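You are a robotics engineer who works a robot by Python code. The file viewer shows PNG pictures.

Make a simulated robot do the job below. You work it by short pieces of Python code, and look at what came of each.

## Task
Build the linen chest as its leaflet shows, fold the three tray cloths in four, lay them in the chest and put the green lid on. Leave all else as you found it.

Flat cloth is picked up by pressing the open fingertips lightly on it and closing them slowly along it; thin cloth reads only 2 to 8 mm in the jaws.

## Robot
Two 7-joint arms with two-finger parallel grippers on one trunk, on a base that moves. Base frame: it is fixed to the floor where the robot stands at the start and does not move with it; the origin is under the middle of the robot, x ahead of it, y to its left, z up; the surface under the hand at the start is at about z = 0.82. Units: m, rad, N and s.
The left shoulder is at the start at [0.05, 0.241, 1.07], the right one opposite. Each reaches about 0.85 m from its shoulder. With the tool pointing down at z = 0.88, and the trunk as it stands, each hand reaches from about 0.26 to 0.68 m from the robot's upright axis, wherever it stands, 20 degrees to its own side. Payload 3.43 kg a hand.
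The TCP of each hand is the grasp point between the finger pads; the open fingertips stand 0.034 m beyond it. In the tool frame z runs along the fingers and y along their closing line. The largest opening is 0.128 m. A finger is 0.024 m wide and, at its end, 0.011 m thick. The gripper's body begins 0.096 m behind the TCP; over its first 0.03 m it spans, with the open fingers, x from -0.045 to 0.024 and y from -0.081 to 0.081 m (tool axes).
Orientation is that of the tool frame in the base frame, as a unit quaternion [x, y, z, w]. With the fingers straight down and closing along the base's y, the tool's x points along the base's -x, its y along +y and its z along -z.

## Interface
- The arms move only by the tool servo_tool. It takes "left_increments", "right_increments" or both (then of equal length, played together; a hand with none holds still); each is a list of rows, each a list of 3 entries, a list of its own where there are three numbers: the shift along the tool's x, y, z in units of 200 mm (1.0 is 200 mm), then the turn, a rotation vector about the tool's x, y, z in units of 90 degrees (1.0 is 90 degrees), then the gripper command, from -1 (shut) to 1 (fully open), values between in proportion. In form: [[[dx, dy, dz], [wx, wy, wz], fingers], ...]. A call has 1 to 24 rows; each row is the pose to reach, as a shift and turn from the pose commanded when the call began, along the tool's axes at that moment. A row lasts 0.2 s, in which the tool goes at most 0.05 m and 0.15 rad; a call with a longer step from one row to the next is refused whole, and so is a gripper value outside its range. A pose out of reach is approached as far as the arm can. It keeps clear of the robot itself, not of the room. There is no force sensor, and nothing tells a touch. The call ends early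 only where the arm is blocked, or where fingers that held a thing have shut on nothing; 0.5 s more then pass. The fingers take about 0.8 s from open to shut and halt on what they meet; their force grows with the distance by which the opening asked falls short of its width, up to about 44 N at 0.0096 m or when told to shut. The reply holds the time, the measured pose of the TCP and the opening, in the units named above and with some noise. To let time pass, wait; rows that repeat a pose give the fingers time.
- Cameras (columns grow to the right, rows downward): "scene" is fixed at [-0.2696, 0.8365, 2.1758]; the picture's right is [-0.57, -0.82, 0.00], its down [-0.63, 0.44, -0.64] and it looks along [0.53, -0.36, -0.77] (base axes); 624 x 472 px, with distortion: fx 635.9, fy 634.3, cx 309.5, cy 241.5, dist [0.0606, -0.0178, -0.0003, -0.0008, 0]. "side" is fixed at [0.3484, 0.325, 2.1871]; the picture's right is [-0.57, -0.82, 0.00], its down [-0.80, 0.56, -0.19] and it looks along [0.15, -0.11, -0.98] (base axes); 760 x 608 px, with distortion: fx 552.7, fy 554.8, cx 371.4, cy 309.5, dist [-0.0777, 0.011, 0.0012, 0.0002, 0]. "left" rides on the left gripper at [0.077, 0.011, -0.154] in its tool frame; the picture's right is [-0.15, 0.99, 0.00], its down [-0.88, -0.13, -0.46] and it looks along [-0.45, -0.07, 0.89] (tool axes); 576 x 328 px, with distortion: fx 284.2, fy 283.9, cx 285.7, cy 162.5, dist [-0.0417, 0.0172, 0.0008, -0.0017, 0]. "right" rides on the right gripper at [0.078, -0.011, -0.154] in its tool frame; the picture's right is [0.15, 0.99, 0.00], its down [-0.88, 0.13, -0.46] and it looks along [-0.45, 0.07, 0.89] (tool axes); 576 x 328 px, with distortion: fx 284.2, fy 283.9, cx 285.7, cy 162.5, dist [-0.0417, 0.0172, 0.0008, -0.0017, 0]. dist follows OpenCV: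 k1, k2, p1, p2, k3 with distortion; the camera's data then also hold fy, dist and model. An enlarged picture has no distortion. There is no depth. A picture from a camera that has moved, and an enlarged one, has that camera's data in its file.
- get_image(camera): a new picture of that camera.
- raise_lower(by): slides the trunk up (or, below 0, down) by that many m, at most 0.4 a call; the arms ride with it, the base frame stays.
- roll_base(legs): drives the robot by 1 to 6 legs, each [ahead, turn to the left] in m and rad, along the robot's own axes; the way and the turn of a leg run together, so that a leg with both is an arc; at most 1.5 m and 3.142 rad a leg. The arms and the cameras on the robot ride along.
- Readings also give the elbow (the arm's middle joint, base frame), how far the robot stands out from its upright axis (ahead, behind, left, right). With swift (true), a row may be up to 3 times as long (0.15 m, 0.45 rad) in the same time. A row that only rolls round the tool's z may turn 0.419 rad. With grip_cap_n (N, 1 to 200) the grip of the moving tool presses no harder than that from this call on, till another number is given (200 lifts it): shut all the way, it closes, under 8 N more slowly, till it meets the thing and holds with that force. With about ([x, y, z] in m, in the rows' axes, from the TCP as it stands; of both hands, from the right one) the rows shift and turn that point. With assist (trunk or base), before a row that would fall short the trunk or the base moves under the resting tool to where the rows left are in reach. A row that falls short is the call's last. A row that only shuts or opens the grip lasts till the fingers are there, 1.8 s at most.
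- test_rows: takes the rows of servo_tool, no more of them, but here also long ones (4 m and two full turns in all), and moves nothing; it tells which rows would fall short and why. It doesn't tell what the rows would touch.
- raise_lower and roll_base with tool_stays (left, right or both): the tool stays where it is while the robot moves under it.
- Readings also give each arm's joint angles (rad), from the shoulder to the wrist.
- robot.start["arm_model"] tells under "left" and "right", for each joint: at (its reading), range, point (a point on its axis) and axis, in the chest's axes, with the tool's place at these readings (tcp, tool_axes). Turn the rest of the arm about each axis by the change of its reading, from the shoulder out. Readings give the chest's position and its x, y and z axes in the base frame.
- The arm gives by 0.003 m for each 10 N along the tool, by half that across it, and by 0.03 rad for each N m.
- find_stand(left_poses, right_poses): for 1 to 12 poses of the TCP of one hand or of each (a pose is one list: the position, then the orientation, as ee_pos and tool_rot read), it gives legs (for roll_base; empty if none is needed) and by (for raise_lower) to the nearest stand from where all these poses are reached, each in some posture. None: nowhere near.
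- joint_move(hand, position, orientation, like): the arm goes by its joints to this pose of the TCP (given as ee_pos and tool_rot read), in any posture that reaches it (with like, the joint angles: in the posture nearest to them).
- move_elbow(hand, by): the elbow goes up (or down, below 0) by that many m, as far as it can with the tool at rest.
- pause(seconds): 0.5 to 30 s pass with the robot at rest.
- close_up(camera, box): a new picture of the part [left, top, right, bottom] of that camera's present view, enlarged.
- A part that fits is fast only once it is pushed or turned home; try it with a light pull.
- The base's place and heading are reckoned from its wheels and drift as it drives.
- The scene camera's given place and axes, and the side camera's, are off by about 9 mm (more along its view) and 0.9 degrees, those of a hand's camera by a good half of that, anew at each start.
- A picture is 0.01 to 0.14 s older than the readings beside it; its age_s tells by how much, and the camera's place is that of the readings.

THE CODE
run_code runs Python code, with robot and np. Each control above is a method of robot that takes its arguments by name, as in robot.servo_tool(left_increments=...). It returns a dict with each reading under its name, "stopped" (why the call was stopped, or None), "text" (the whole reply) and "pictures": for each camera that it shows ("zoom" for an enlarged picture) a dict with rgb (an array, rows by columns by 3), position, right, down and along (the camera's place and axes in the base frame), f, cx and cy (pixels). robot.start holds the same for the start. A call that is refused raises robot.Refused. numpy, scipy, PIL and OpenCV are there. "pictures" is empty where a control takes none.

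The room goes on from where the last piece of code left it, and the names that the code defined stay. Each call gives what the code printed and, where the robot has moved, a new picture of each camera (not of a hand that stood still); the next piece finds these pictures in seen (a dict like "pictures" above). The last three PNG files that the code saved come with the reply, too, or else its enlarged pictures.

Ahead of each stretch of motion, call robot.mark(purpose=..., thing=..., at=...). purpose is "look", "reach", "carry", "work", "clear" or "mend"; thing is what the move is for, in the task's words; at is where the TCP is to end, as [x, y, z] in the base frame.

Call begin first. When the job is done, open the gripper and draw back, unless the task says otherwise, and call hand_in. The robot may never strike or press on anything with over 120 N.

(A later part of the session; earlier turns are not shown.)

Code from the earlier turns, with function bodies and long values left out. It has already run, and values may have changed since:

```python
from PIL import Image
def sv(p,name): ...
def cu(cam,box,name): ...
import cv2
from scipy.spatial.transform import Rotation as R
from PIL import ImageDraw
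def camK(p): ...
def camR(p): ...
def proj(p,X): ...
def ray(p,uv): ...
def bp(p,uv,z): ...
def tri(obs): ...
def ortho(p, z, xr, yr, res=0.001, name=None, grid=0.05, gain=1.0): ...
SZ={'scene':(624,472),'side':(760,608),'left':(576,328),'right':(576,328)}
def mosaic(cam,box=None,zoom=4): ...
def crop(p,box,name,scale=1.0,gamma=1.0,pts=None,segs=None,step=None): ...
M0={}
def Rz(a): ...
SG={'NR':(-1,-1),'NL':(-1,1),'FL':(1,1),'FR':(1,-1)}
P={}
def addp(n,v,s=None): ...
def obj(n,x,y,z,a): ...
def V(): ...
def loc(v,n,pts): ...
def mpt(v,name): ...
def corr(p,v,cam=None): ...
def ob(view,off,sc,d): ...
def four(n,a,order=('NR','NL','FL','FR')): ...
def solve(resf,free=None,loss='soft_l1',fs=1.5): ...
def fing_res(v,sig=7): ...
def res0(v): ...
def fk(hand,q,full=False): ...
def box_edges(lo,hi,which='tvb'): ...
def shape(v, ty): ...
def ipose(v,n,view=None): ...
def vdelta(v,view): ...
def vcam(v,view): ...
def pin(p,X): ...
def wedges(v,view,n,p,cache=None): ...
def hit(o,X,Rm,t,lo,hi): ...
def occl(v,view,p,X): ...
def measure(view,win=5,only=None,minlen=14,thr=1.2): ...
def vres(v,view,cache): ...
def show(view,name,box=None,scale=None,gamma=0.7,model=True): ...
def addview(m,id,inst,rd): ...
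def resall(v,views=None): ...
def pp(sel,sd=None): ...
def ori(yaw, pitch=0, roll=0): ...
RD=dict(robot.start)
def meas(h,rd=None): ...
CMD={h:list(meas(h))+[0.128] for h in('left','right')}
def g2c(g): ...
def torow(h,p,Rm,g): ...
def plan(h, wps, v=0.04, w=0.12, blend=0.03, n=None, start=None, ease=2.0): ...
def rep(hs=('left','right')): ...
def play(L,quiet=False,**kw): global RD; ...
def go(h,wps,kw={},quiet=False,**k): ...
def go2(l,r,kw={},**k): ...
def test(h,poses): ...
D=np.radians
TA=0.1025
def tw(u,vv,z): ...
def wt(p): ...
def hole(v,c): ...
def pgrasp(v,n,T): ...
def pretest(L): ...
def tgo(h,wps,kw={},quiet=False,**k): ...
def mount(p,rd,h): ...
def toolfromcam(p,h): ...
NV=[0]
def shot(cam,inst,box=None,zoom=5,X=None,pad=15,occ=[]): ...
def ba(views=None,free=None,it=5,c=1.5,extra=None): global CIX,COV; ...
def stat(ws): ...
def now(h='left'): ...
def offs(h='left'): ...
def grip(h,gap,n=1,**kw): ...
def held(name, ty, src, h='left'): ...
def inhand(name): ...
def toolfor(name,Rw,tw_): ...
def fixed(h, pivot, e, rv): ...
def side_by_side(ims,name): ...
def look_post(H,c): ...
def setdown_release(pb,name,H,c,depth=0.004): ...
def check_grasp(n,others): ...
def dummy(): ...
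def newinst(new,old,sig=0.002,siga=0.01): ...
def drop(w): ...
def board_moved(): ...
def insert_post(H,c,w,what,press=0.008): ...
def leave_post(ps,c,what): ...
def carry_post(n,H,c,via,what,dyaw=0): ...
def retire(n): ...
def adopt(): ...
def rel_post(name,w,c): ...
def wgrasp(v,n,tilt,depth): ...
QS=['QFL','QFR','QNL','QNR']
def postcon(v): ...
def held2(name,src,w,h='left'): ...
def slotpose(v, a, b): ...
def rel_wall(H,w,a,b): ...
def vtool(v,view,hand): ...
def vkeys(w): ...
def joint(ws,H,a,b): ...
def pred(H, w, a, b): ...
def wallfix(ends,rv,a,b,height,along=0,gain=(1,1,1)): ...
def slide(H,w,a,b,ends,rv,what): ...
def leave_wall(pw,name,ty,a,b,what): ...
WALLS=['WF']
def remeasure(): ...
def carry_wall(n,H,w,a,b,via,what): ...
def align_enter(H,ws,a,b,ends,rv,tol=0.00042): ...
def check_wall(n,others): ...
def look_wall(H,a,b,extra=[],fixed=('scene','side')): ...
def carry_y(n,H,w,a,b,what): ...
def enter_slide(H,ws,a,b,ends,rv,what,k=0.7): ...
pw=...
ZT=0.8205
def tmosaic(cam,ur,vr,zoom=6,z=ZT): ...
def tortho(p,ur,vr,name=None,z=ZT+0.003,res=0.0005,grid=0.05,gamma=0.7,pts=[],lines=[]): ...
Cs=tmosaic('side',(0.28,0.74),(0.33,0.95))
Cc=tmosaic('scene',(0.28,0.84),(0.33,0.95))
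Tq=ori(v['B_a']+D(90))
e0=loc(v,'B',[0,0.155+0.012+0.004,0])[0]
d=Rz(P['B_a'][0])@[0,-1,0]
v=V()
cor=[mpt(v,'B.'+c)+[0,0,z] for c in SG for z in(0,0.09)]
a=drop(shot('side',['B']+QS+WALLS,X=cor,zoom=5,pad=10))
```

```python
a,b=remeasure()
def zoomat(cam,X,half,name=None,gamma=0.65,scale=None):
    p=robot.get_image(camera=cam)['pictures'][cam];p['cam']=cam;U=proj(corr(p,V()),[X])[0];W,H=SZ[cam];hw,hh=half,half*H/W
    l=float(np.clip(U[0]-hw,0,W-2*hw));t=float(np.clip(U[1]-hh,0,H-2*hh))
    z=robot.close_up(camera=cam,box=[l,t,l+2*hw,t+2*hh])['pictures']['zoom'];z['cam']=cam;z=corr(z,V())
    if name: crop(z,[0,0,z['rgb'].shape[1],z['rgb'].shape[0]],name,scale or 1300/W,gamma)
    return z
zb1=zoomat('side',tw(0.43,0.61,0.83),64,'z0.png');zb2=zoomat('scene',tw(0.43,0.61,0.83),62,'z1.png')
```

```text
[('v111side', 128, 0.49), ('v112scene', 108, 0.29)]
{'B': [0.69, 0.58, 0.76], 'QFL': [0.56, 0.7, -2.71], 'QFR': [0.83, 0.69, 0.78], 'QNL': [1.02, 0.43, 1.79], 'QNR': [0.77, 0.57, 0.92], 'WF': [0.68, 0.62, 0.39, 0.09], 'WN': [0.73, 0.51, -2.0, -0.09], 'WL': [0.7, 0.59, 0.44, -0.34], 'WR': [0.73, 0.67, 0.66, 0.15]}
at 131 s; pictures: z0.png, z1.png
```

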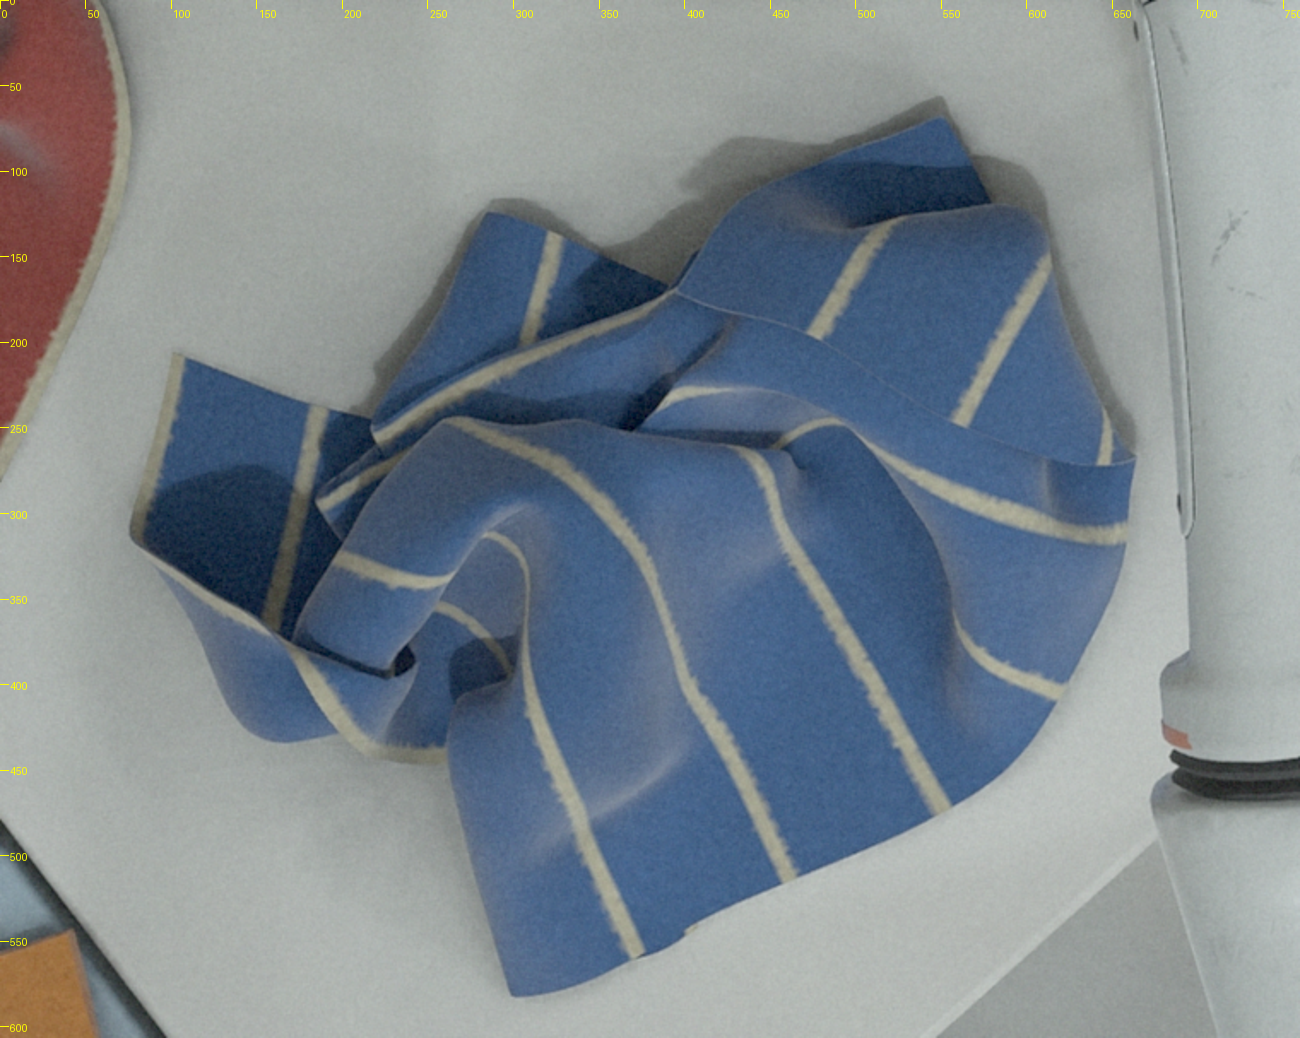

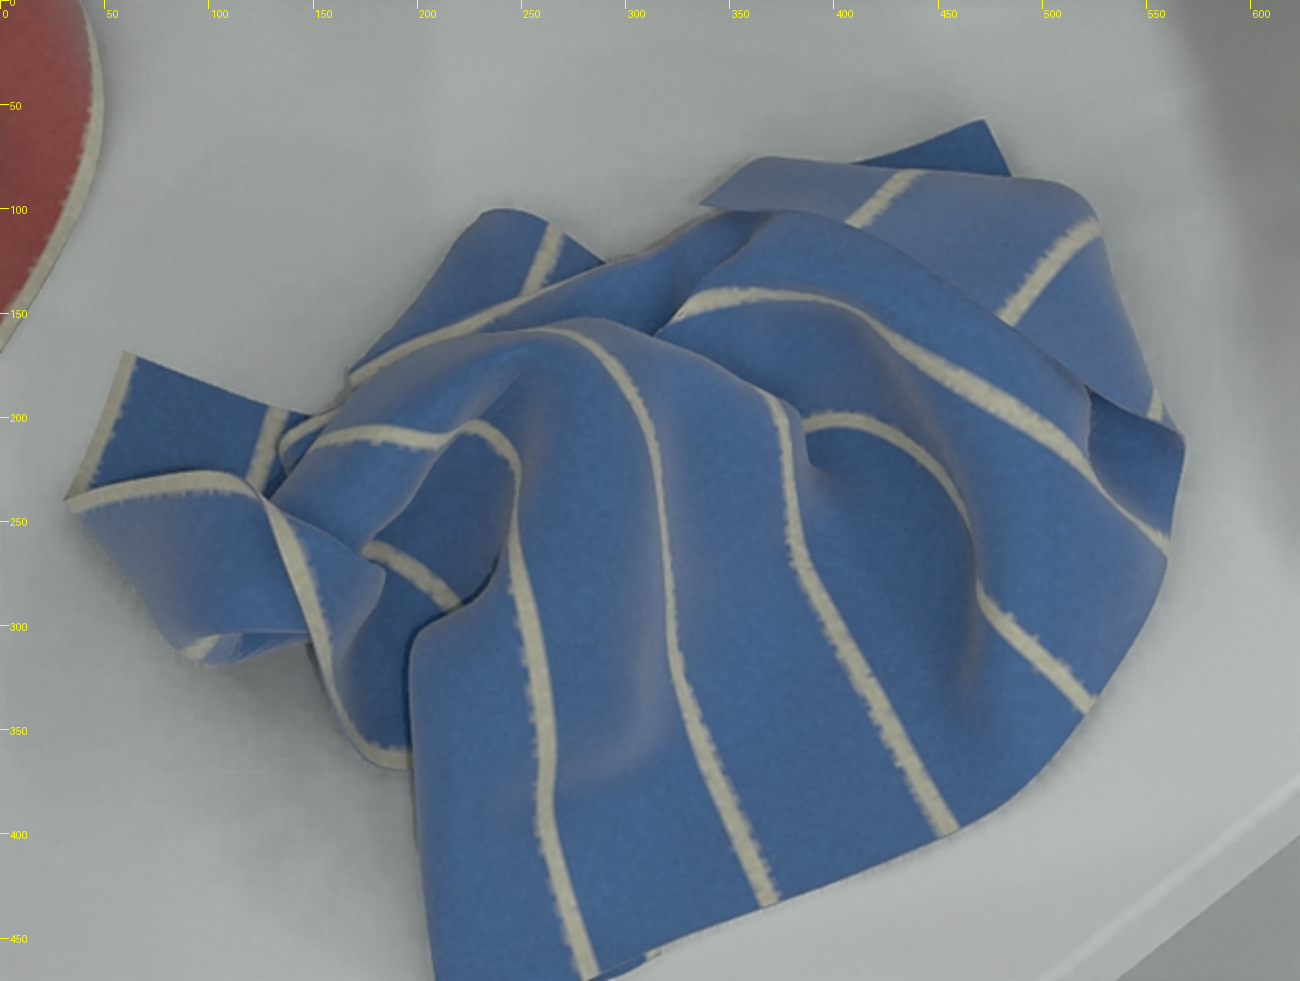

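```python
def t2(za,zb,pairs,sa,sb):
    out={}
    for n,(a,b) in pairs.items():
        X,e=tri([(za,(np.array(a)+.5)/sa-.5),(zb,(np.array(b)+.5)/sb-.5)]);out[n]=wt(X);print(n,wt(X),'h',round(X[2]-ZT,4),e[0])
    return out
K1=t2(zb1,zb2,{'D':((677,291),(699,204)),'s1':((815,337),(852,226)),'s2':((959,424),(1006,322)),'s3':((1104,464),(1153,417)),'fold':((1135,458),(1186,445)),'s4':((1126,533),(1168,550)),'s5':((1060,692),(1092,706)),'s6':((943,808),(950,830)),'s7':((790,877),(770,903)),'E':((690,930),(652,957)),'B':((178,354),(128,353)),'C':((943,117),(985,120)),'plainbend':((725,215),(762,158)),'s1far':((893,217),(910,171)),'s2far':((1046,262),(1096,225)),'pt':((490,213),(492,210))},1300/760,1300/624)
```

```text
D [0.4652 0.5687 0.8582] h 0.0377 0.0002
s1 [0.4352 0.5486 0.8679] h 0.0474 0.0001
s2 [0.3978 0.536  0.8645] h 0.044 0.0001
s3 [0.3686 0.5199 0.8444] h 0.0239 0.0002
fold [0.3644 0.5154 0.8317] h 0.0112 0.0001
s4 [0.3523 0.5301 0.8202] h -0.0003 0.0
s5 [0.3344 0.5646 0.8223] h 0.0018 0.0003
s6 [0.3324 0.6032 0.8201] h -0.0004 0.0
s7 [0.3443 0.641  0.8187] h -0.0018 0.0
E [0.3506 0.6664 0.8188] h -0.0017 0.0
B [0.5352 0.6774 0.8195] h -0.001 0.0001
C [0.4564 0.5008 0.8272] h 0.0067 0.0001
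plainbend [0.4711 0.5503 0.8486] h 0.0281 0.001
s1far [0.4472 0.5237 0.844 ] h 0.0235 0.0026
s2far [0.4134 0.5012 0.8418] h 0.0213 0.0002
pt [0.5106 0.598  0.8248] h 0.0043 0.0007
at 131 s; pictures: none, as the robot has not moved
```

```python
def sync(r):
    global RD
    RD={**RD,**r}
    for h in('left','right'): CMD[h][:2]=meas(h)
    print(r['stopped'],RD['robot x, y, heading'],RD['chest position'],RD['stands out']);rep()
p0=CMD['left'][0].copy()
robot.mark(purpose='clear',thing='linen chest',at=[0.44,0.2,1.0])
l=[(p0+[-0.002,0.02,0.03],None,None,0.7),(p0+[0,0.02,0.125],None,0.09),([0.44,0.2,1.0],ori(D(32)),0.038)];r_=[([0.38,-0.25,1.03],ori(D(-10)),0.06)]
n=len(plan('left',l,blend=0.015));L={'left':plan('left',l,blend=0.015),'right':plan('right',r_,n=n)}
assert pretest(L);play(L)
robot.mark(purpose='reach',thing='blue tray cloth',at=tw(0.52,0.68,0.855).tolist())
sync(robot.raise_lower(by=0.09))
x,y,hd=RD['robot x, y, heading'];tg=tw(-0.06,0.57,0);ang=np.arctan2(tg[1]-y,tg[0]-x);print(ang-hd,np.hypot(tg[0]-x,tg[1]-y),TA-ang)
sync(robot.roll_base(legs=[[0,float(ang-hd)],[float(np.hypot(tg[0]-x,tg[1]-y)),0],[0,float(TA-ang)]]))
```

```text
left t=134.7 pos [0.4398 0.1997 1.0003] err mm [-0.2 -0.3  0.3] mrad [-1.4 -2.5 -3.6] gap 0.0376 q [ 1.93  0.75 -1.51  1.73 -1.26  1.82 -1.56] elb [0.275, 0.438, 1.155] chest z 1.0693
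right t=134.7 pos [ 0.3798 -0.2499  1.0302] err mm [-0.2  0.1  0.2] mrad [-0.2 -2.   4.3] gap 0.059 q [ 2.56  0.88 -2.14  1.92 -0.95  1.62 -2.1 ] elb [0.175, -0.469, 1.24] chest z 1.0693
None [-0.0023, -0.0004, -0.001] [0.0002, 0.0, 1.1593] [0.49, 0.28, 0.5, 0.54]
left t=136.3 pos [0.4399 0.2001 1.0886] err mm [0. 0. 0.] mrad [0. 0. 0.] gap 0.0376 q [ 1.94  0.75 -1.52  1.74 -1.25  1.81 -1.56] elb [0.274, 0.439, 1.246] chest z 1.1593
right t=136.3 pos [ 0.3801 -0.25    1.1194] err mm [0. 0. 0.] mrad [0. 0. 0.] gap 0.059 q [ 2.56  0.88 -2.14  1.92 -0.95  1.62 -2.1 ] elb [0.175, -0.469, 1.33] chest z 1.1593
1.7751020743052623 0.5730718185617946 -1.6716020743052624
stopped in leg 3: the robot was blocked; the commanded pose is now the measured one [-0.1066, 0.5586, 0.963] [-0.1056, 0.5591, 1.1593] [0.49, 0.28, 0.5, 0.54]
left t=152.3 pos [-0.0188  1.0342  1.09  ] err mm [0. 0. 0.] mrad [0. 0. 0.] gap 0.0376 q [ 1.94  0.75 -1.52  1.73 -1.25  1.82 -1.56] elb [-0.308, 1.034, 1.247] chest z 1.1593
right t=152.3 pos [0.3164 0.7284 1.1199] err mm [0. 0. 0.] mrad [0. 0. 0.] gap 0.059 q [ 2.56  0.88 -2.14  1.92 -0.95  1.62 -2.09] elb [0.379, 0.436, 1.33] chest z 1.1593
at 152 s; pictures: scene, right, left, side
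```

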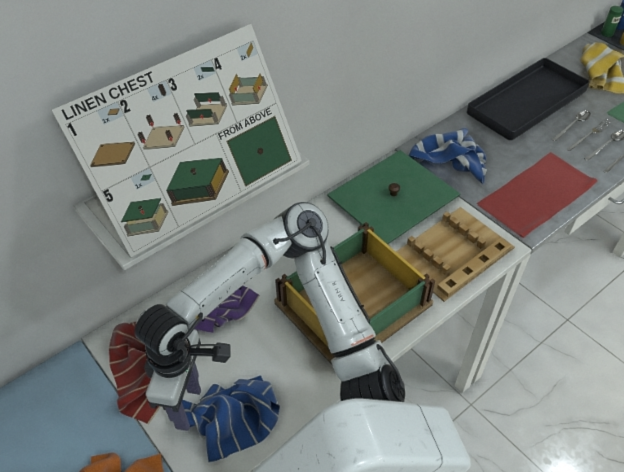

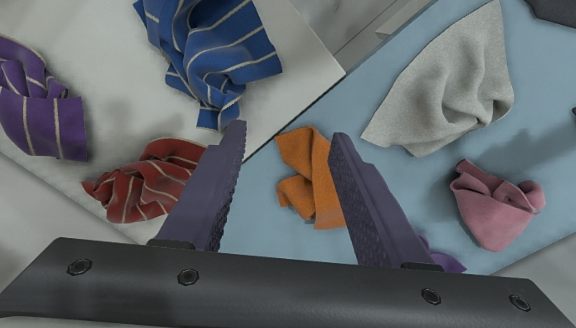

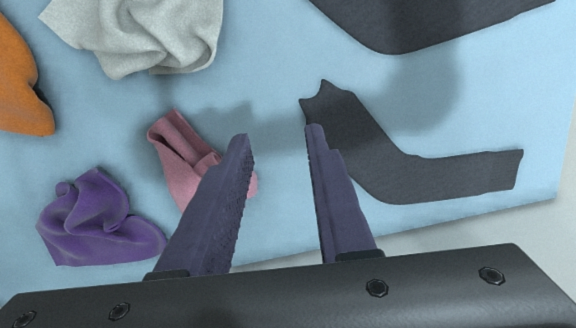

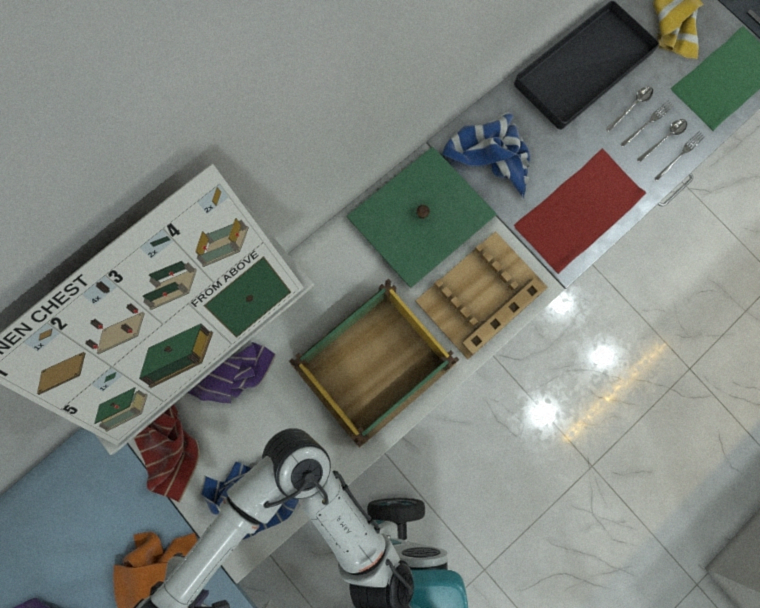

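```python
def cur(cam):
    p=dict(robot.get_image(camera=cam)['pictures'][cam]);p['cam']=cam;return corr(p,V())
pl,pr_,ps_=cur('left'),cur('right'),cur('side')
ur,vr=(-0.7,0.9),(0.2,1.8)
side_by_side([tortho(p,ur,vr,None,z=ZT,res=0.0025,grid=0.1) for p in(pl,pr_)],'z0.png')
print(wt([RD['robot x, y, heading'][0],RD['robot x, y, heading'][1],0]))
a=corr(mosaic('right',[250,0,576,120],3),V());crop(a,[0,0,a['rgb'].shape[1],a['rgb'].shape[0]],'z1.png',1.3,0.7)
a=corr(mosaic('side',[180,440,500,608],3),V());crop(a,[0,0,a['rgb'].shape[1],a['rgb'].shape[0]],'z2.png',1.3,0.7)
```

```text
[-0.0489  0.5666  0.    ]
at 152 s; pictures: z0.png, z1.png, z2.png
```

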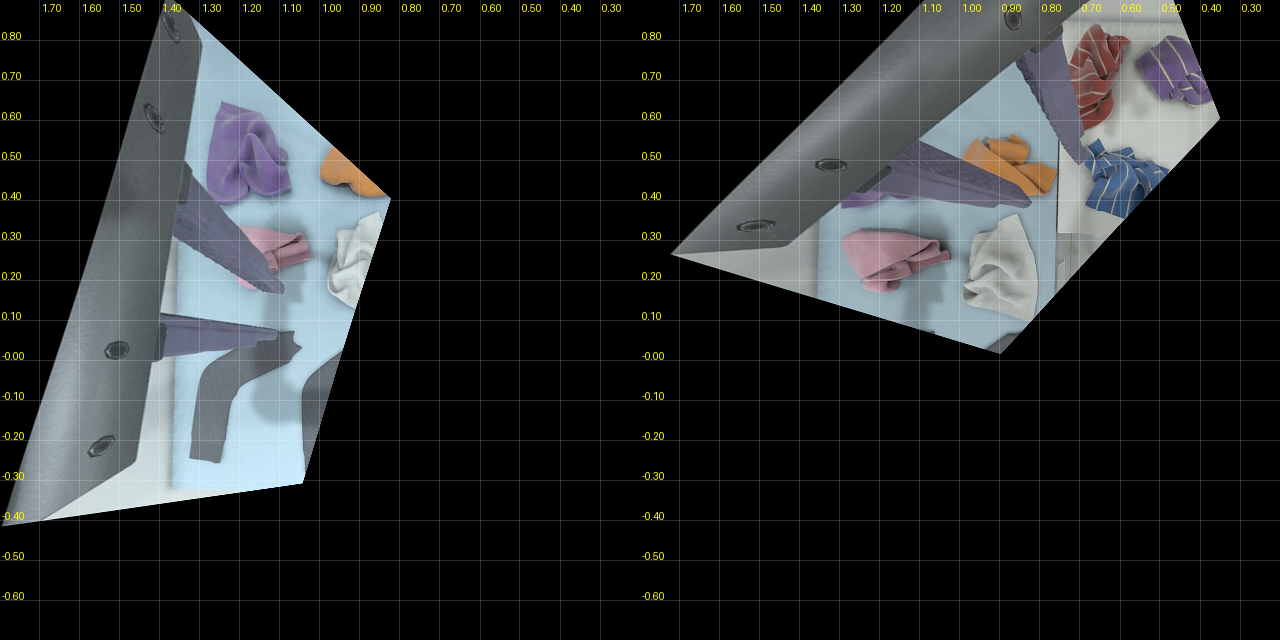

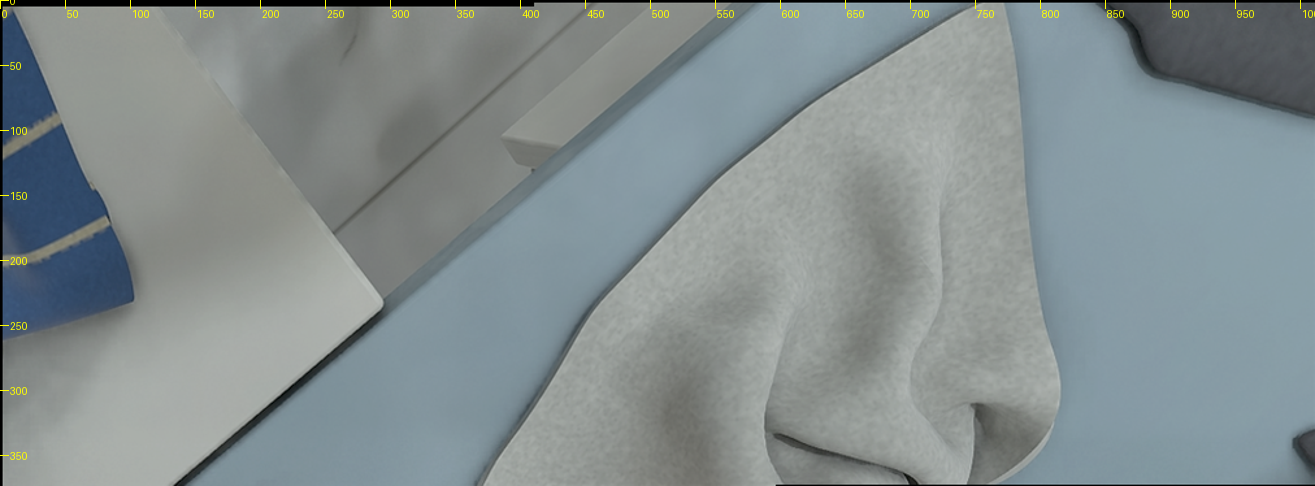

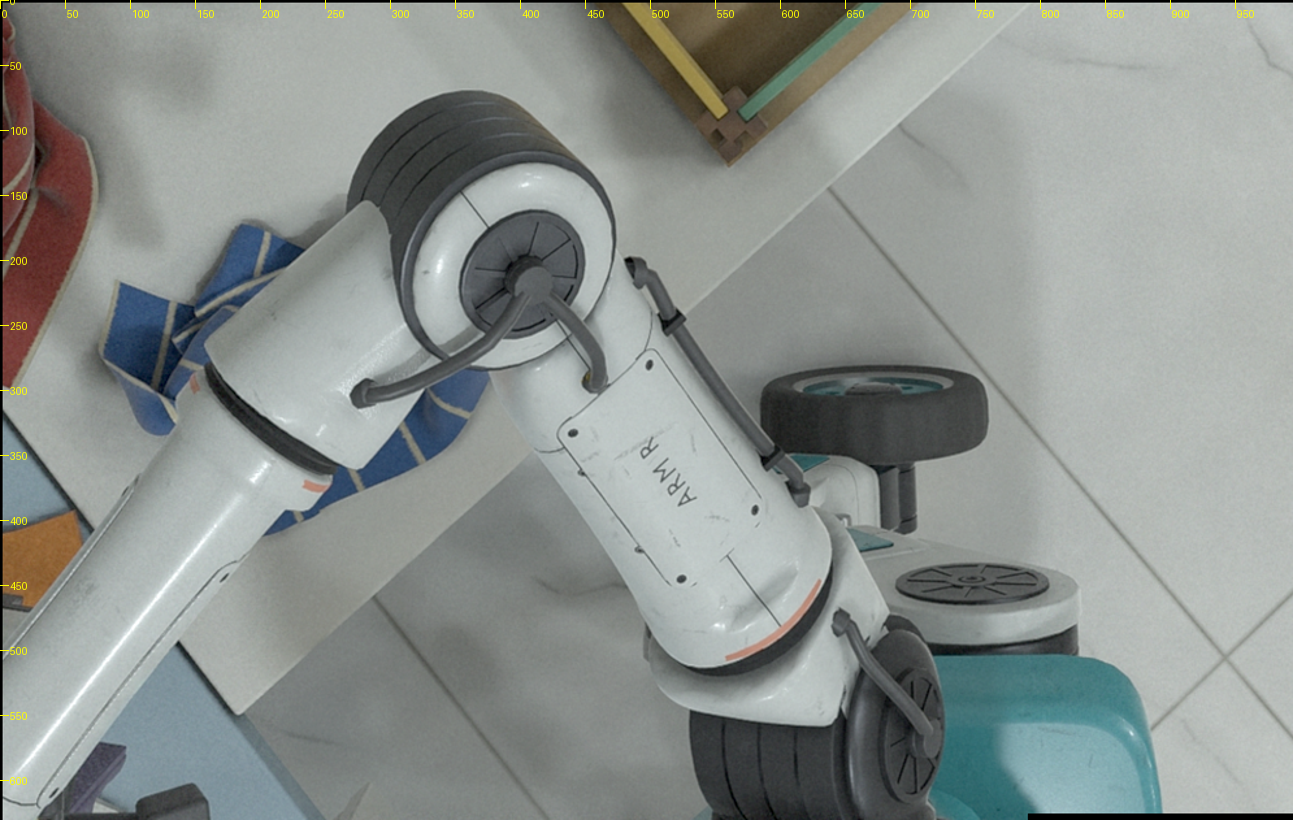

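```python
a0=corr(M0['side'],V())
c=np.array([-0.0665,0.569]);hd=0.8985;Rr=Rz(-hd)[:2,:2]
for n,u,z in[('wheel outer front',(770,385),0.12),('wheel outer top',(875,372),0.2),('wheel outer back',(985,385),0.12),('hip corner',(1130,690),0.85),('hip side',(1000,657),0.85),('thigh',(975,562),0.7)]:
    X=wt(bp(a,np.array(u)/1.3,z)[0]);print(n,X,Rr@(X[:2]-c))
for u in[(709,570),(759,520),(745,607)]: print(wt(bp(ps_,u,0.0)[0]))
a=corr(mosaic('side',[600,440,760,608],3),V());crop(a,[0,0,a['rgb'].shape[1],a['rgb'].shape[0]],'z2.png',1,0.7)
```

```text
wheel outer front [0.1486 0.4856 0.12  ] [ 0.0687 -0.2203]
wheel outer top [0.1056 0.4011 0.2   ] [-0.0242 -0.2392]
wheel outer back [0.0199 0.3374 0.12  ] [-0.1274 -0.2118]
hip corner [-0.0298  0.3681  0.85  ] [-0.1343 -0.1538]
hip side [0.0325 0.4127 0.85  ] [-0.0606 -0.1748]
thigh [0.0459 0.4008 0.7   ] [-0.0616 -0.1926]
[-0.927  -0.3133  0.    ]
[-0.9384 -0.5995  0.    ]
[-1.1246 -0.3232  0.    ]
at 152 s; pictures: z2.png
```

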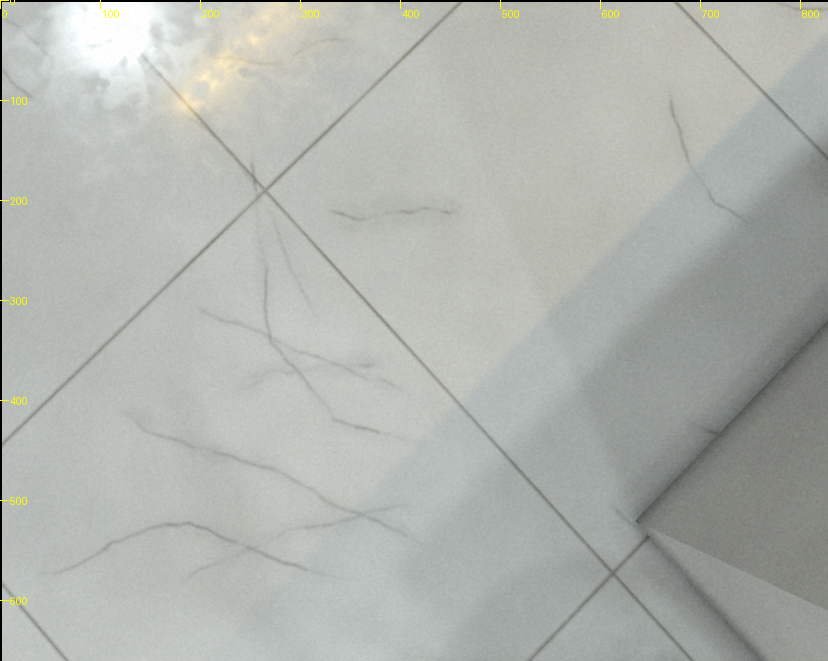

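```python
robot.mark(purpose='mend',thing='blue tray cloth',at=tw(0.38,0.675,1.09).tolist())
sync(robot.roll_base(legs=[[-0.12,0],[0,-0.885],[0.085,0]]))
print(wt([RD['robot x, y, heading'][0],RD['robot x, y, heading'][1],0]))
```

```text
None [-0.09, 0.4692, 0.098] [-0.0905, 0.4698, 1.1593] [0.5, 0.28, 0.5, 0.54]
left t=156.8 pos [0.328  0.7103 1.0897] err mm [0. 0. 0.] mrad [0. 0. 0.] gap 0.0376 q [ 1.94  0.75 -1.52  1.73 -1.25  1.82 -1.56] elb [0.141, 0.931, 1.246] chest z 1.1593
right t=156.8 pos [0.3114 0.2573 1.1197] err mm [0. 0. 0.] mrad [0. 0. 0.] gap 0.059 q [ 2.56  0.88 -2.14  1.92 -0.95  1.62 -2.09] elb [0.128, 0.02, 1.33] chest z 1.1593
[-0.0415  0.4759  0.    ]
at 157 s; pictures: scene, right, left, side
```

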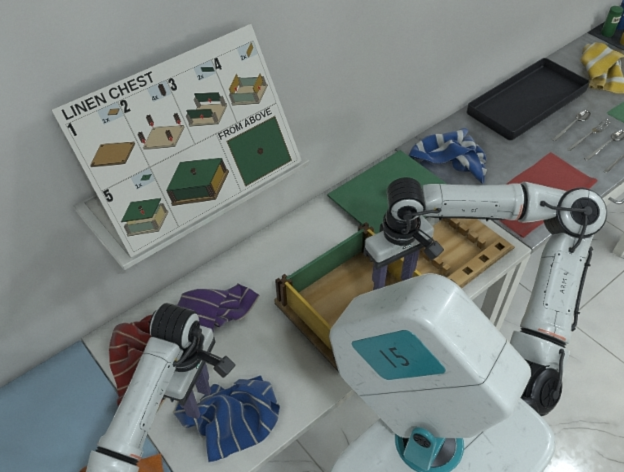

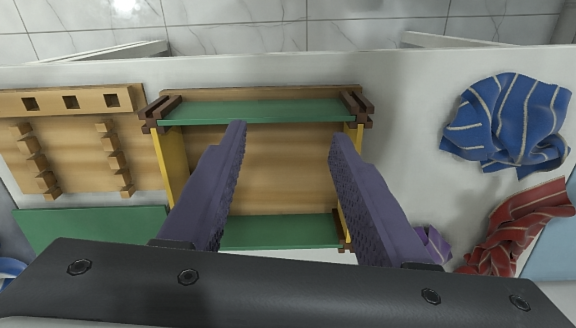

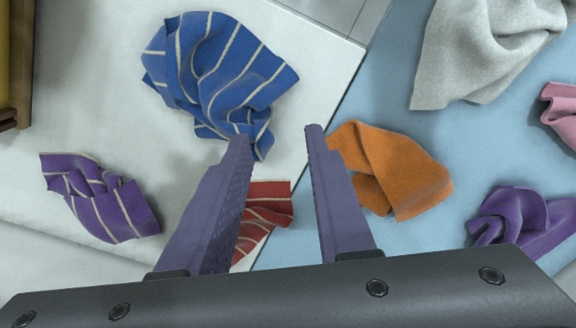

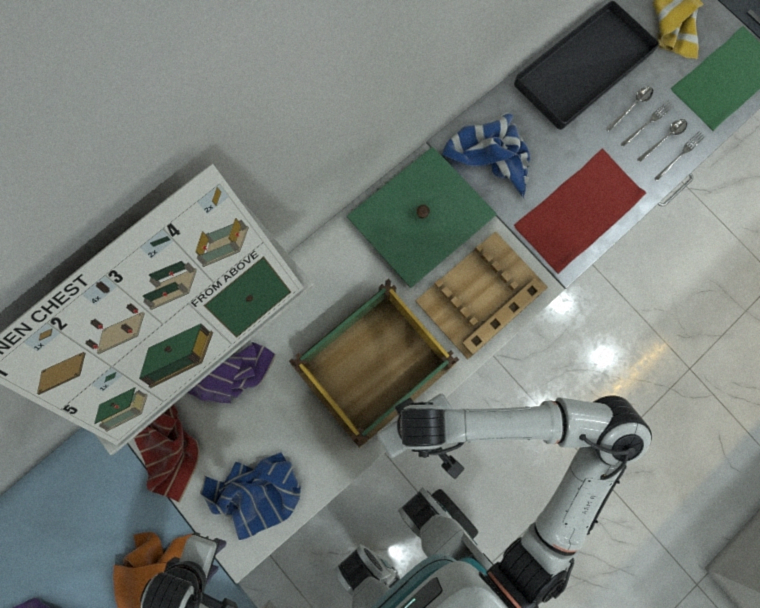

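```python
G=[np.eye(3),np.zeros(3)]
def gcam(p,cam):
    p=dict(p)
    if cam in('left','right'):
        p['position']=G[0]@p['position']+G[1]
        for k in('right','down','along'): p[k]=G[0]@p[k]
    p['cam']=cam;return p
_mosaic=mosaic
def mosaic(cam,box=None,zoom=4): return gcam(_mosaic(cam,box,zoom),cam)
def raw(cam): return gcam(robot.get_image(camera=cam)['pictures'][cam],cam)
def cur(cam): return corr(raw(cam),V())
def meas(h,rd=None):
    rd=rd or RD; return G[0]@np.array(rd[h+'_ee_pos'],float)+G[1],G[0]@R.from_quat(rd[h+'_tool_rot']).as_matrix()
def now(h='left'):
    tc,q=toolfromcam(raw(h),h);return tc,R.from_quat(q).as_matrix()
def shot(cam,inst,box=None,zoom=5,X=None,pad=15,occ=[]):
    if X is not None:
        U=proj(cur(cam),X);box=[U[:,0].min()-pad,U[:,1].min()-pad,U[:,0].max()+pad,U[:,1].max()+pad]
    m=mosaic(cam,box,zoom);NV[0]+=1;w=addview(m,f'v{NV[0]}{cam}',inst,RD);w['occ']=list(occ)
    for h in('left','right'): tc,T=meas(h);w['tools'][h]=(tc,R.from_matrix(T).as_quat())
    if cam in('left','right'): w['tools'][cam]=toolfromcam(m,cam)
    return w
def zoomat(cam,X,half,name=None,gamma=0.65,scale=None):
    U=proj(cur(cam),[X])[0];W,H=SZ[cam];hw,hh=half,half*H/W
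    l=float(np.clip(U[0]-hw,0,W-2*hw));t=float(np.clip(U[1]-hh,0,H-2*hh))
    z=corr(gcam(robot.close_up(camera=cam,box=[l,t,l+2*hw,t+2*hh])['pictures']['zoom'],cam),V())
    if name: crop(z,[0,0,z['rgb'].shape[1],z['rgb'].shape[0]],name,scale or 1300/W,gamma)
    return z
def mark(purpose,thing,at): robot.mark(purpose=purpose,thing=thing,at=(G[0].T@(np.array(at)-G[1])).round(4).tolist())
def gupdate(dR,dt):
    G[0],G[1]=dR@G[0],dR@G[1]+dt
    for h in CMD: CMD[h][0]=dR@CMD[h][0]+dt;CMD[h][1]=dR@CMD[h][1]
def gfit(pairs):
    a=np.array([x[0][:2] for x in pairs]);b=np.array([x[1][:2] for x in pairs]);am,bm=a.mean(0),b.mean(0);A=a-am;B=b-bm
    th=np.arctan2((A[:,0]*B[:,1]-A[:,1]*B[:,0]).sum(),(A*B).sum());dR=Rz(th);dt=np.r_[bm-dR[:2,:2]@am,0]
    print('gfit',th,dt,((a@dR[:2,:2].T+dt[:2]-b)*1e3).round(1).tolist());gupdate(dR,dt)
v=V();p=cur('right');pl=cur('left')
pairs=[(bp(p,u,v['QNR_z'])[0],ipose(v,n)[1]) for n,u in(('QNR',(152,120)),('QNL',(359,115)),('QFL',(345,246)))]
pairs+=[(bp(pl,(299,80),ZT)[0],tw(0.366,0.706,0)),(bp(pl,(39,153),ZT)[0],tw(0.648,0.363,0)),(bp(pl,(290,181),ZT)[0],tw(0.524,0.763,0))]
gfit(pairs)
def gfine(cam,inst,box,wins=(14,8,4,3),name='z0.png'):
    w=drop(shot(cam,inst,box,zoom=4))
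    for i in range(6): P[f"{w['id']}_d{i}"][1]=[0.005,0.005,0.001,0.002,0.002,0.02][i]
    for win in wins: measure(w,win);ba([w],free=lambda k:k.startswith(w['id']),it=3)
    stat([w]);dt,dR=vdelta(V(),w);print(dt,R.from_matrix(dR).as_rotvec());show(w,name,scale=0.6)
    th=R.from_matrix(dR).as_rotvec()[2];tc=w['tools'][cam][0];gupdate(Rz(th),tc+dt*[1,1,0]-Rz(th)@tc);return w
w=gfine('right',['B']+QS+WALLS+['K','L'],[0,60,400,260])
print('robot at',wt(G[0]@np.r_[RD['robot x, y, heading'][:2],0]+G[1]),RD['robot x, y, heading'][2]+R.from_matrix(G[0]).as_rotvec()[2]-TA)
tortho(corr(mosaic('left',[0,0,470,260],3),V()),(0.27,0.84),(0.33,0.95),'z1.png',res=0.0007,pts=[(0.535,0.677),(0.366,0.706),(0.648,0.363),(0.524,0.763),(0.445,0.775)])
```

```text
gfit 0.024184840622412617 [-0.007   0.0017  0.    ] [[-0.1, 1.6], [-1.7, -4.9], [1.5, -3.7], [0.6, 0.9], [-1.1, 3.7], [0.7, 2.4]]
[('v113right', 90, 0.3)]
[-0.0028  0.0011  0.0002] [-0.0012 -0.0002 -0.0093]
robot at [-0.0602  0.4821  0.    ] 0.010382342853357276
at 157 s; pictures: z0.png, z1.png
```

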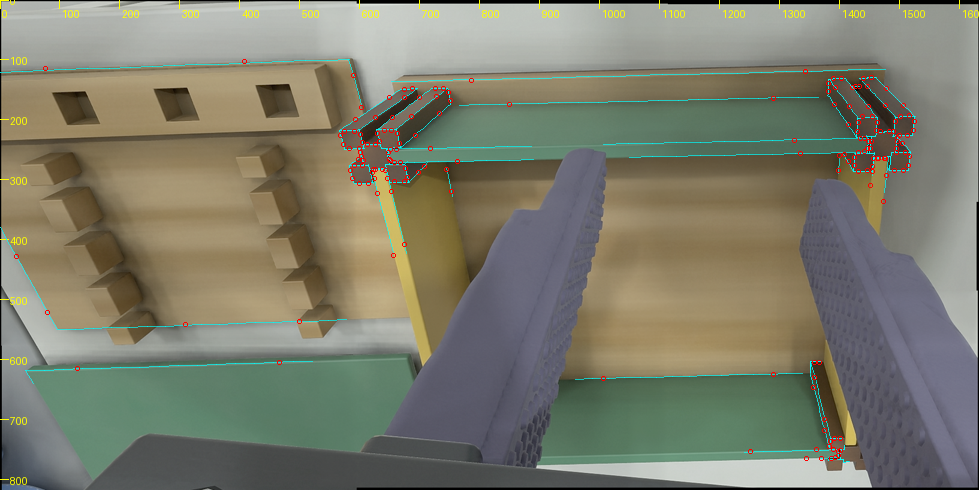

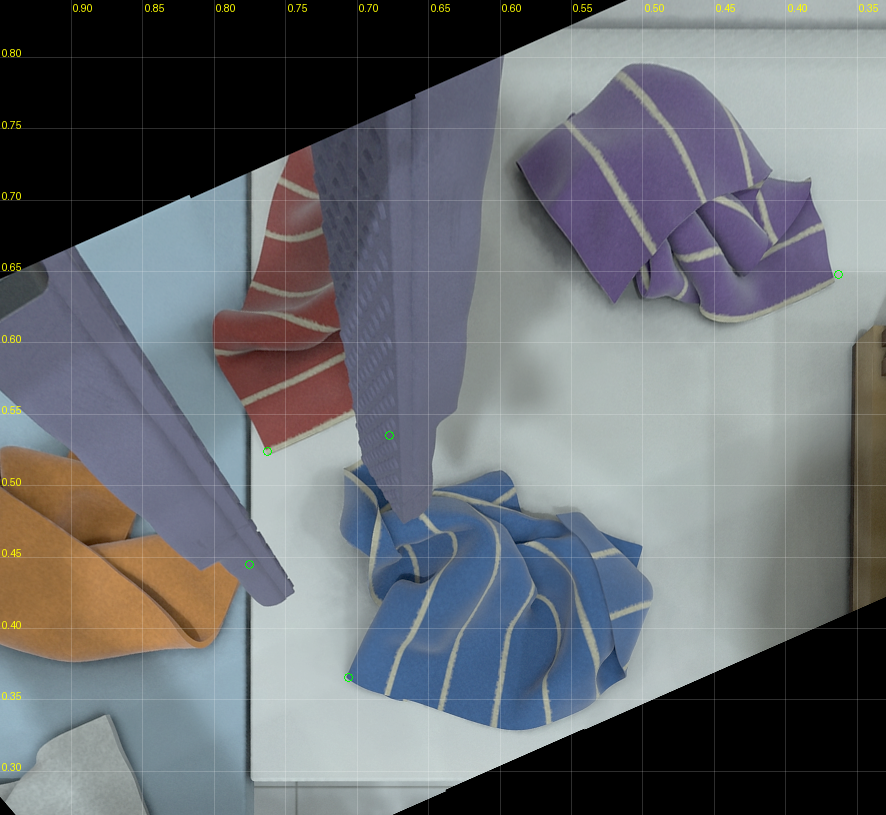

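```python
def O(psi,pitch=0,lean=0):
    # lean>0: fingertips point toward the wall (turn about the table's v axis)
    return Rz(TA)@R.from_rotvec([0,-D(lean),0]).as_matrix()@ori(D(psi),D(pitch))
def tip(u,vv,h,T=None):
    # TCP for the middle of the fingertips at (u,v), h above the table
    z=T[:,2] if T is not None else np.array([0,0,-1.]);return tw(u,vv,ZT+h)-0.034*z
def where(h):
    p,T=meas(h);t=wt(p+0.034*T[:,2]);return np.array([t[0],t[1],t[2]-ZT])
def rep(hs=('left','right')):
    for h in hs:
        p,T=meas(h);e=G[0]@np.array(RD[h+'_elbow'])+G[1]
        print(f"{h} t={RD['t']:.1f} tip",where(h),'err',(wt(p-CMD[h][0])*1e3).round(1),'gap',RD[h+'_finger_gap'],'q',np.round(RD[h+'_joint angles'],2),'elb',wt(e).round(2))
Bc=np.array([0.535,0.677]);dd=np.array([-0.976,0.22]);pc=Bc+0.029*dd;T=O(77)
mark('reach','blue tray cloth',tip(*pc,0))
tgo('left',[(tip(pc[0]-0.01,pc[1],0.10),T,0.032),(tip(*pc,0.055),T,None,0.6)])
a=corr(mosaic('left',[100,0,520,250],4),V());crop(a,[0,0,a['rgb'].shape[1],a['rgb'].shape[0]],'z0.png',0.7,0.7)
n_=np.array([-dd[1],dd[0]]);fp=[[tuple(Bc+s*dd+t*n_) for s,t in((s0,-.012),(s0,.012),(s0+.011,.012),(s0+.011,-.012),(s0,-.012))] for s0 in(0.002,0.045)]
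tortho(a,(0.42,0.58),(0.6,0.76),'z1.png',res=0.00025,grid=0.02,lines=fp,z=ZT)
```

```text
left t=159.2 tip [0.5067 0.6832 0.0554] err [-0.1 -0.2  0.4] gap 0.0316 q [ 1.61  0.52 -1.69  1.24 -1.51  1.49 -1.09] elb [0.27 0.86 1.17]
at 159 s; pictures: scene, left, side, z0.png, z1.png
```

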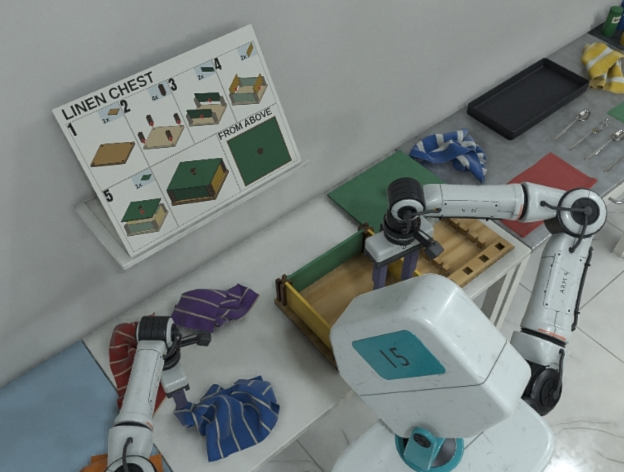

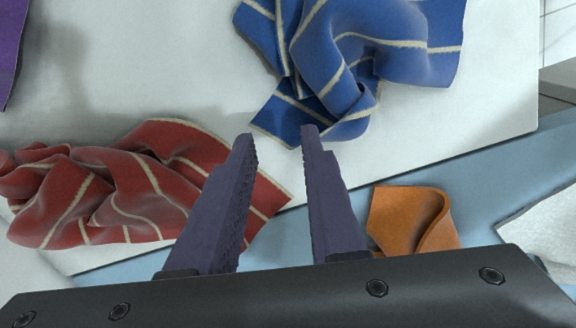

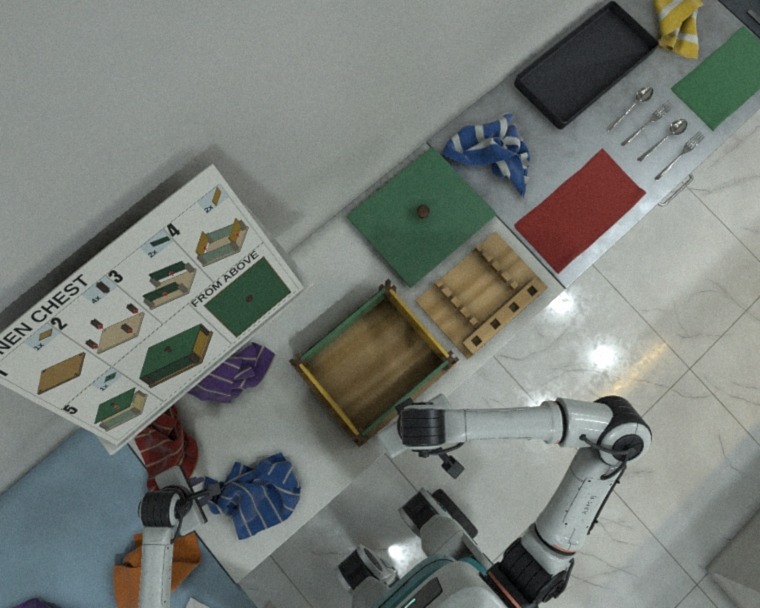

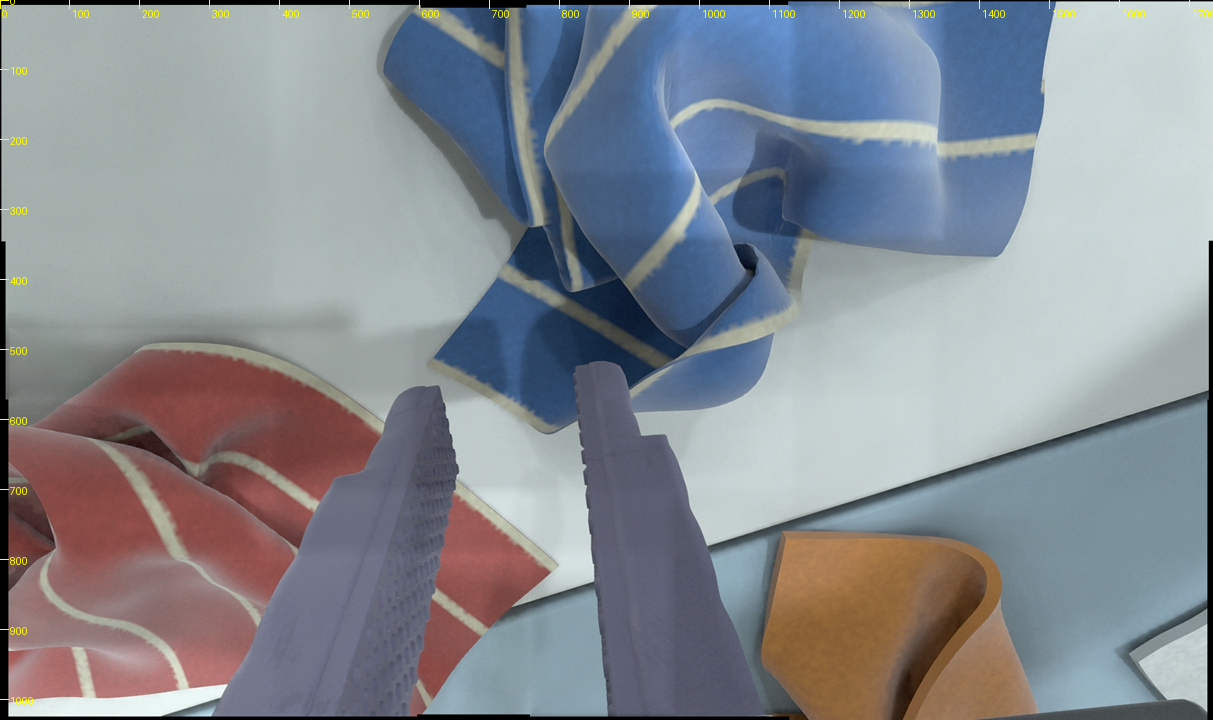

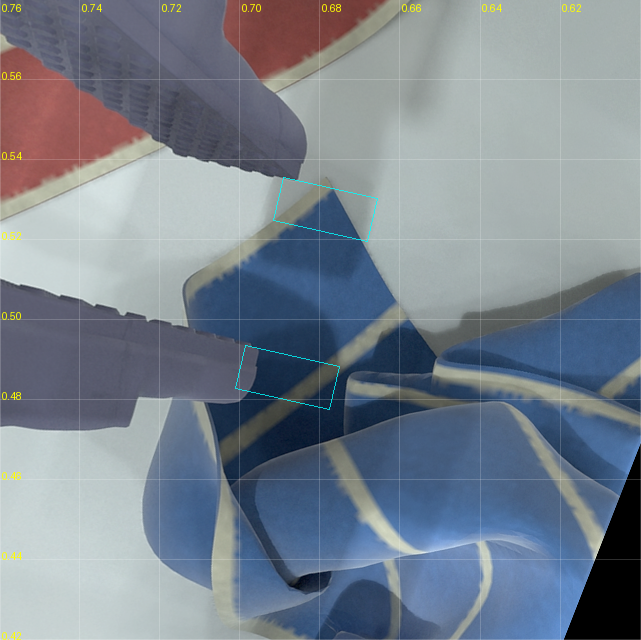

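```python
def close_slow(hands,g0=None,step=0.005):
    L={}
    for h in hands:
        g=CMD[h][2];gs=list(np.arange(g-step,0.0115,-step))+[0.0,0.0];L[h]=[(CMD[h][0],CMD[h][1],x) for x in gs]
    return play(L)
pc2=pc+[-0.0015,0]
tgo('left',[(tip(*pc2,0.008),T),(tip(*pc2,-0.001),T,None,0.3)],v=0.02,blend=0.002)
close_slow(['left'])
def handview(cam,name,box=[100,0,480,260],zoom=3,scale=0.9):
    a=corr(mosaic(cam,box,zoom),V());crop(a,[0,0,a['rgb'].shape[1],a['rgb'].shape[0]],name,scale,0.7);return a
a=handview('left','z0.png',[190,60,380,200],5)
```

```text
left t=160.6 tip [0.5057 0.6828 0.0008] err [ 0.4 -0.6  1.8] gap 0.0316 q [ 1.55  0.5  -1.76  1.22 -1.52  1.38 -1.09] elb [0.27 0.86 1.15]
left t=168.0 tip [0.5055 0.6832 0.0009] err [ 0.2 -0.3  1.9] gap 0.0015 q [ 1.55  0.5  -1.76  1.22 -1.52  1.38 -1.09] elb [0.27 0.86 1.15]
at 168 s; pictures: scene, left, side, z0.png
```

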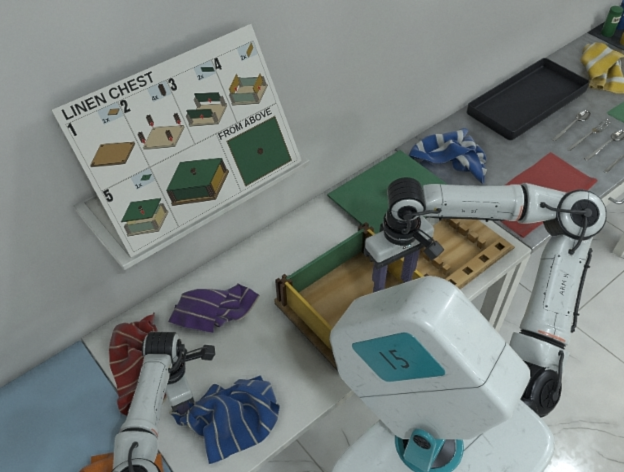

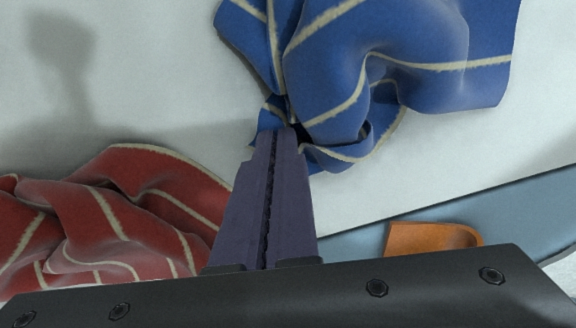

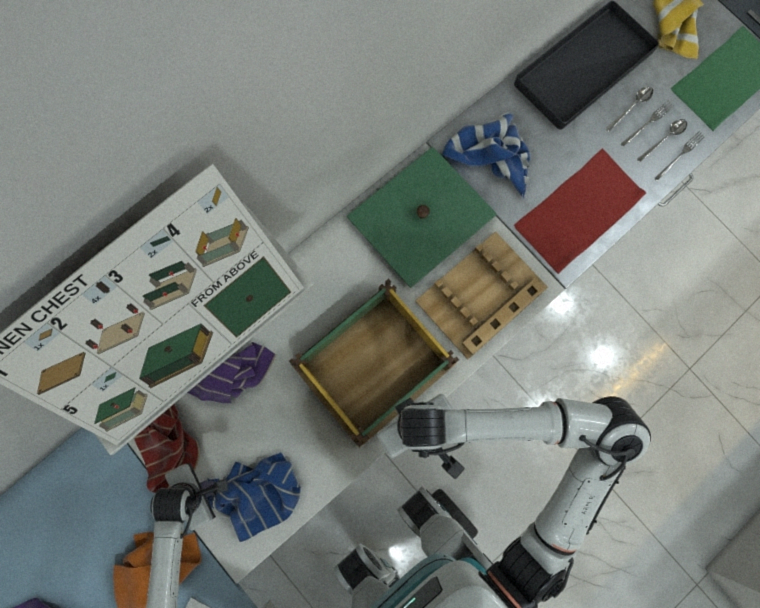

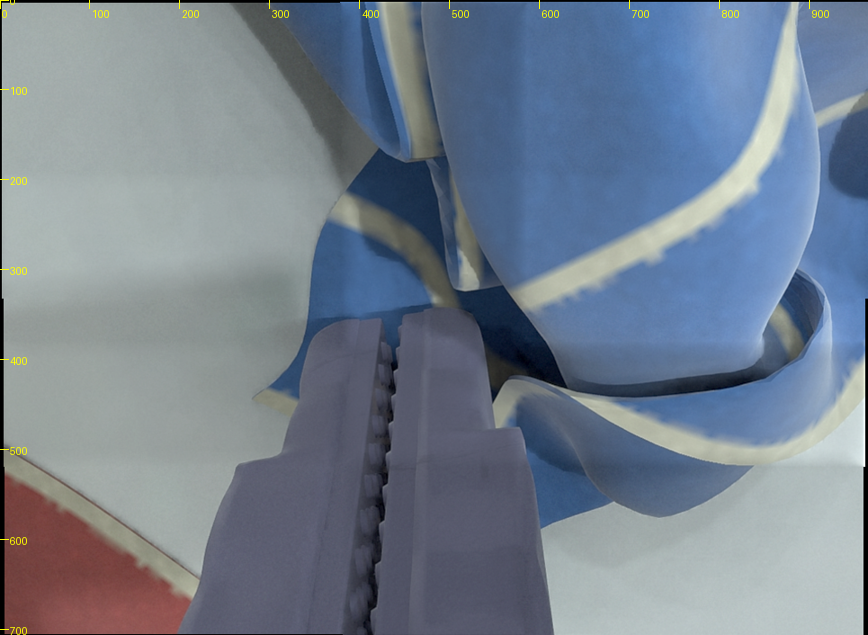

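```python
mark('work','blue tray cloth',tip(0.48,0.72,0.28))
tgo('left',[(tip(*pc2,0.04),T)],v=0.02)
a=handview('left','z0.png',[170,40,400,200],5,0.8);z=zoomat('scene',tw(0.49,0.68,0.85),52,'z1.png',scale=1.4)
```

```text
left t=169.2 tip [0.5056 0.6831 0.0409] err [ 0.2 -0.3  0.9] gap 0.0 q [ 1.62  0.52 -1.73  1.24 -1.49  1.45 -1.08] elb [0.27 0.86 1.16]
at 169 s; pictures: scene, left, side, z0.png, z1.png
```

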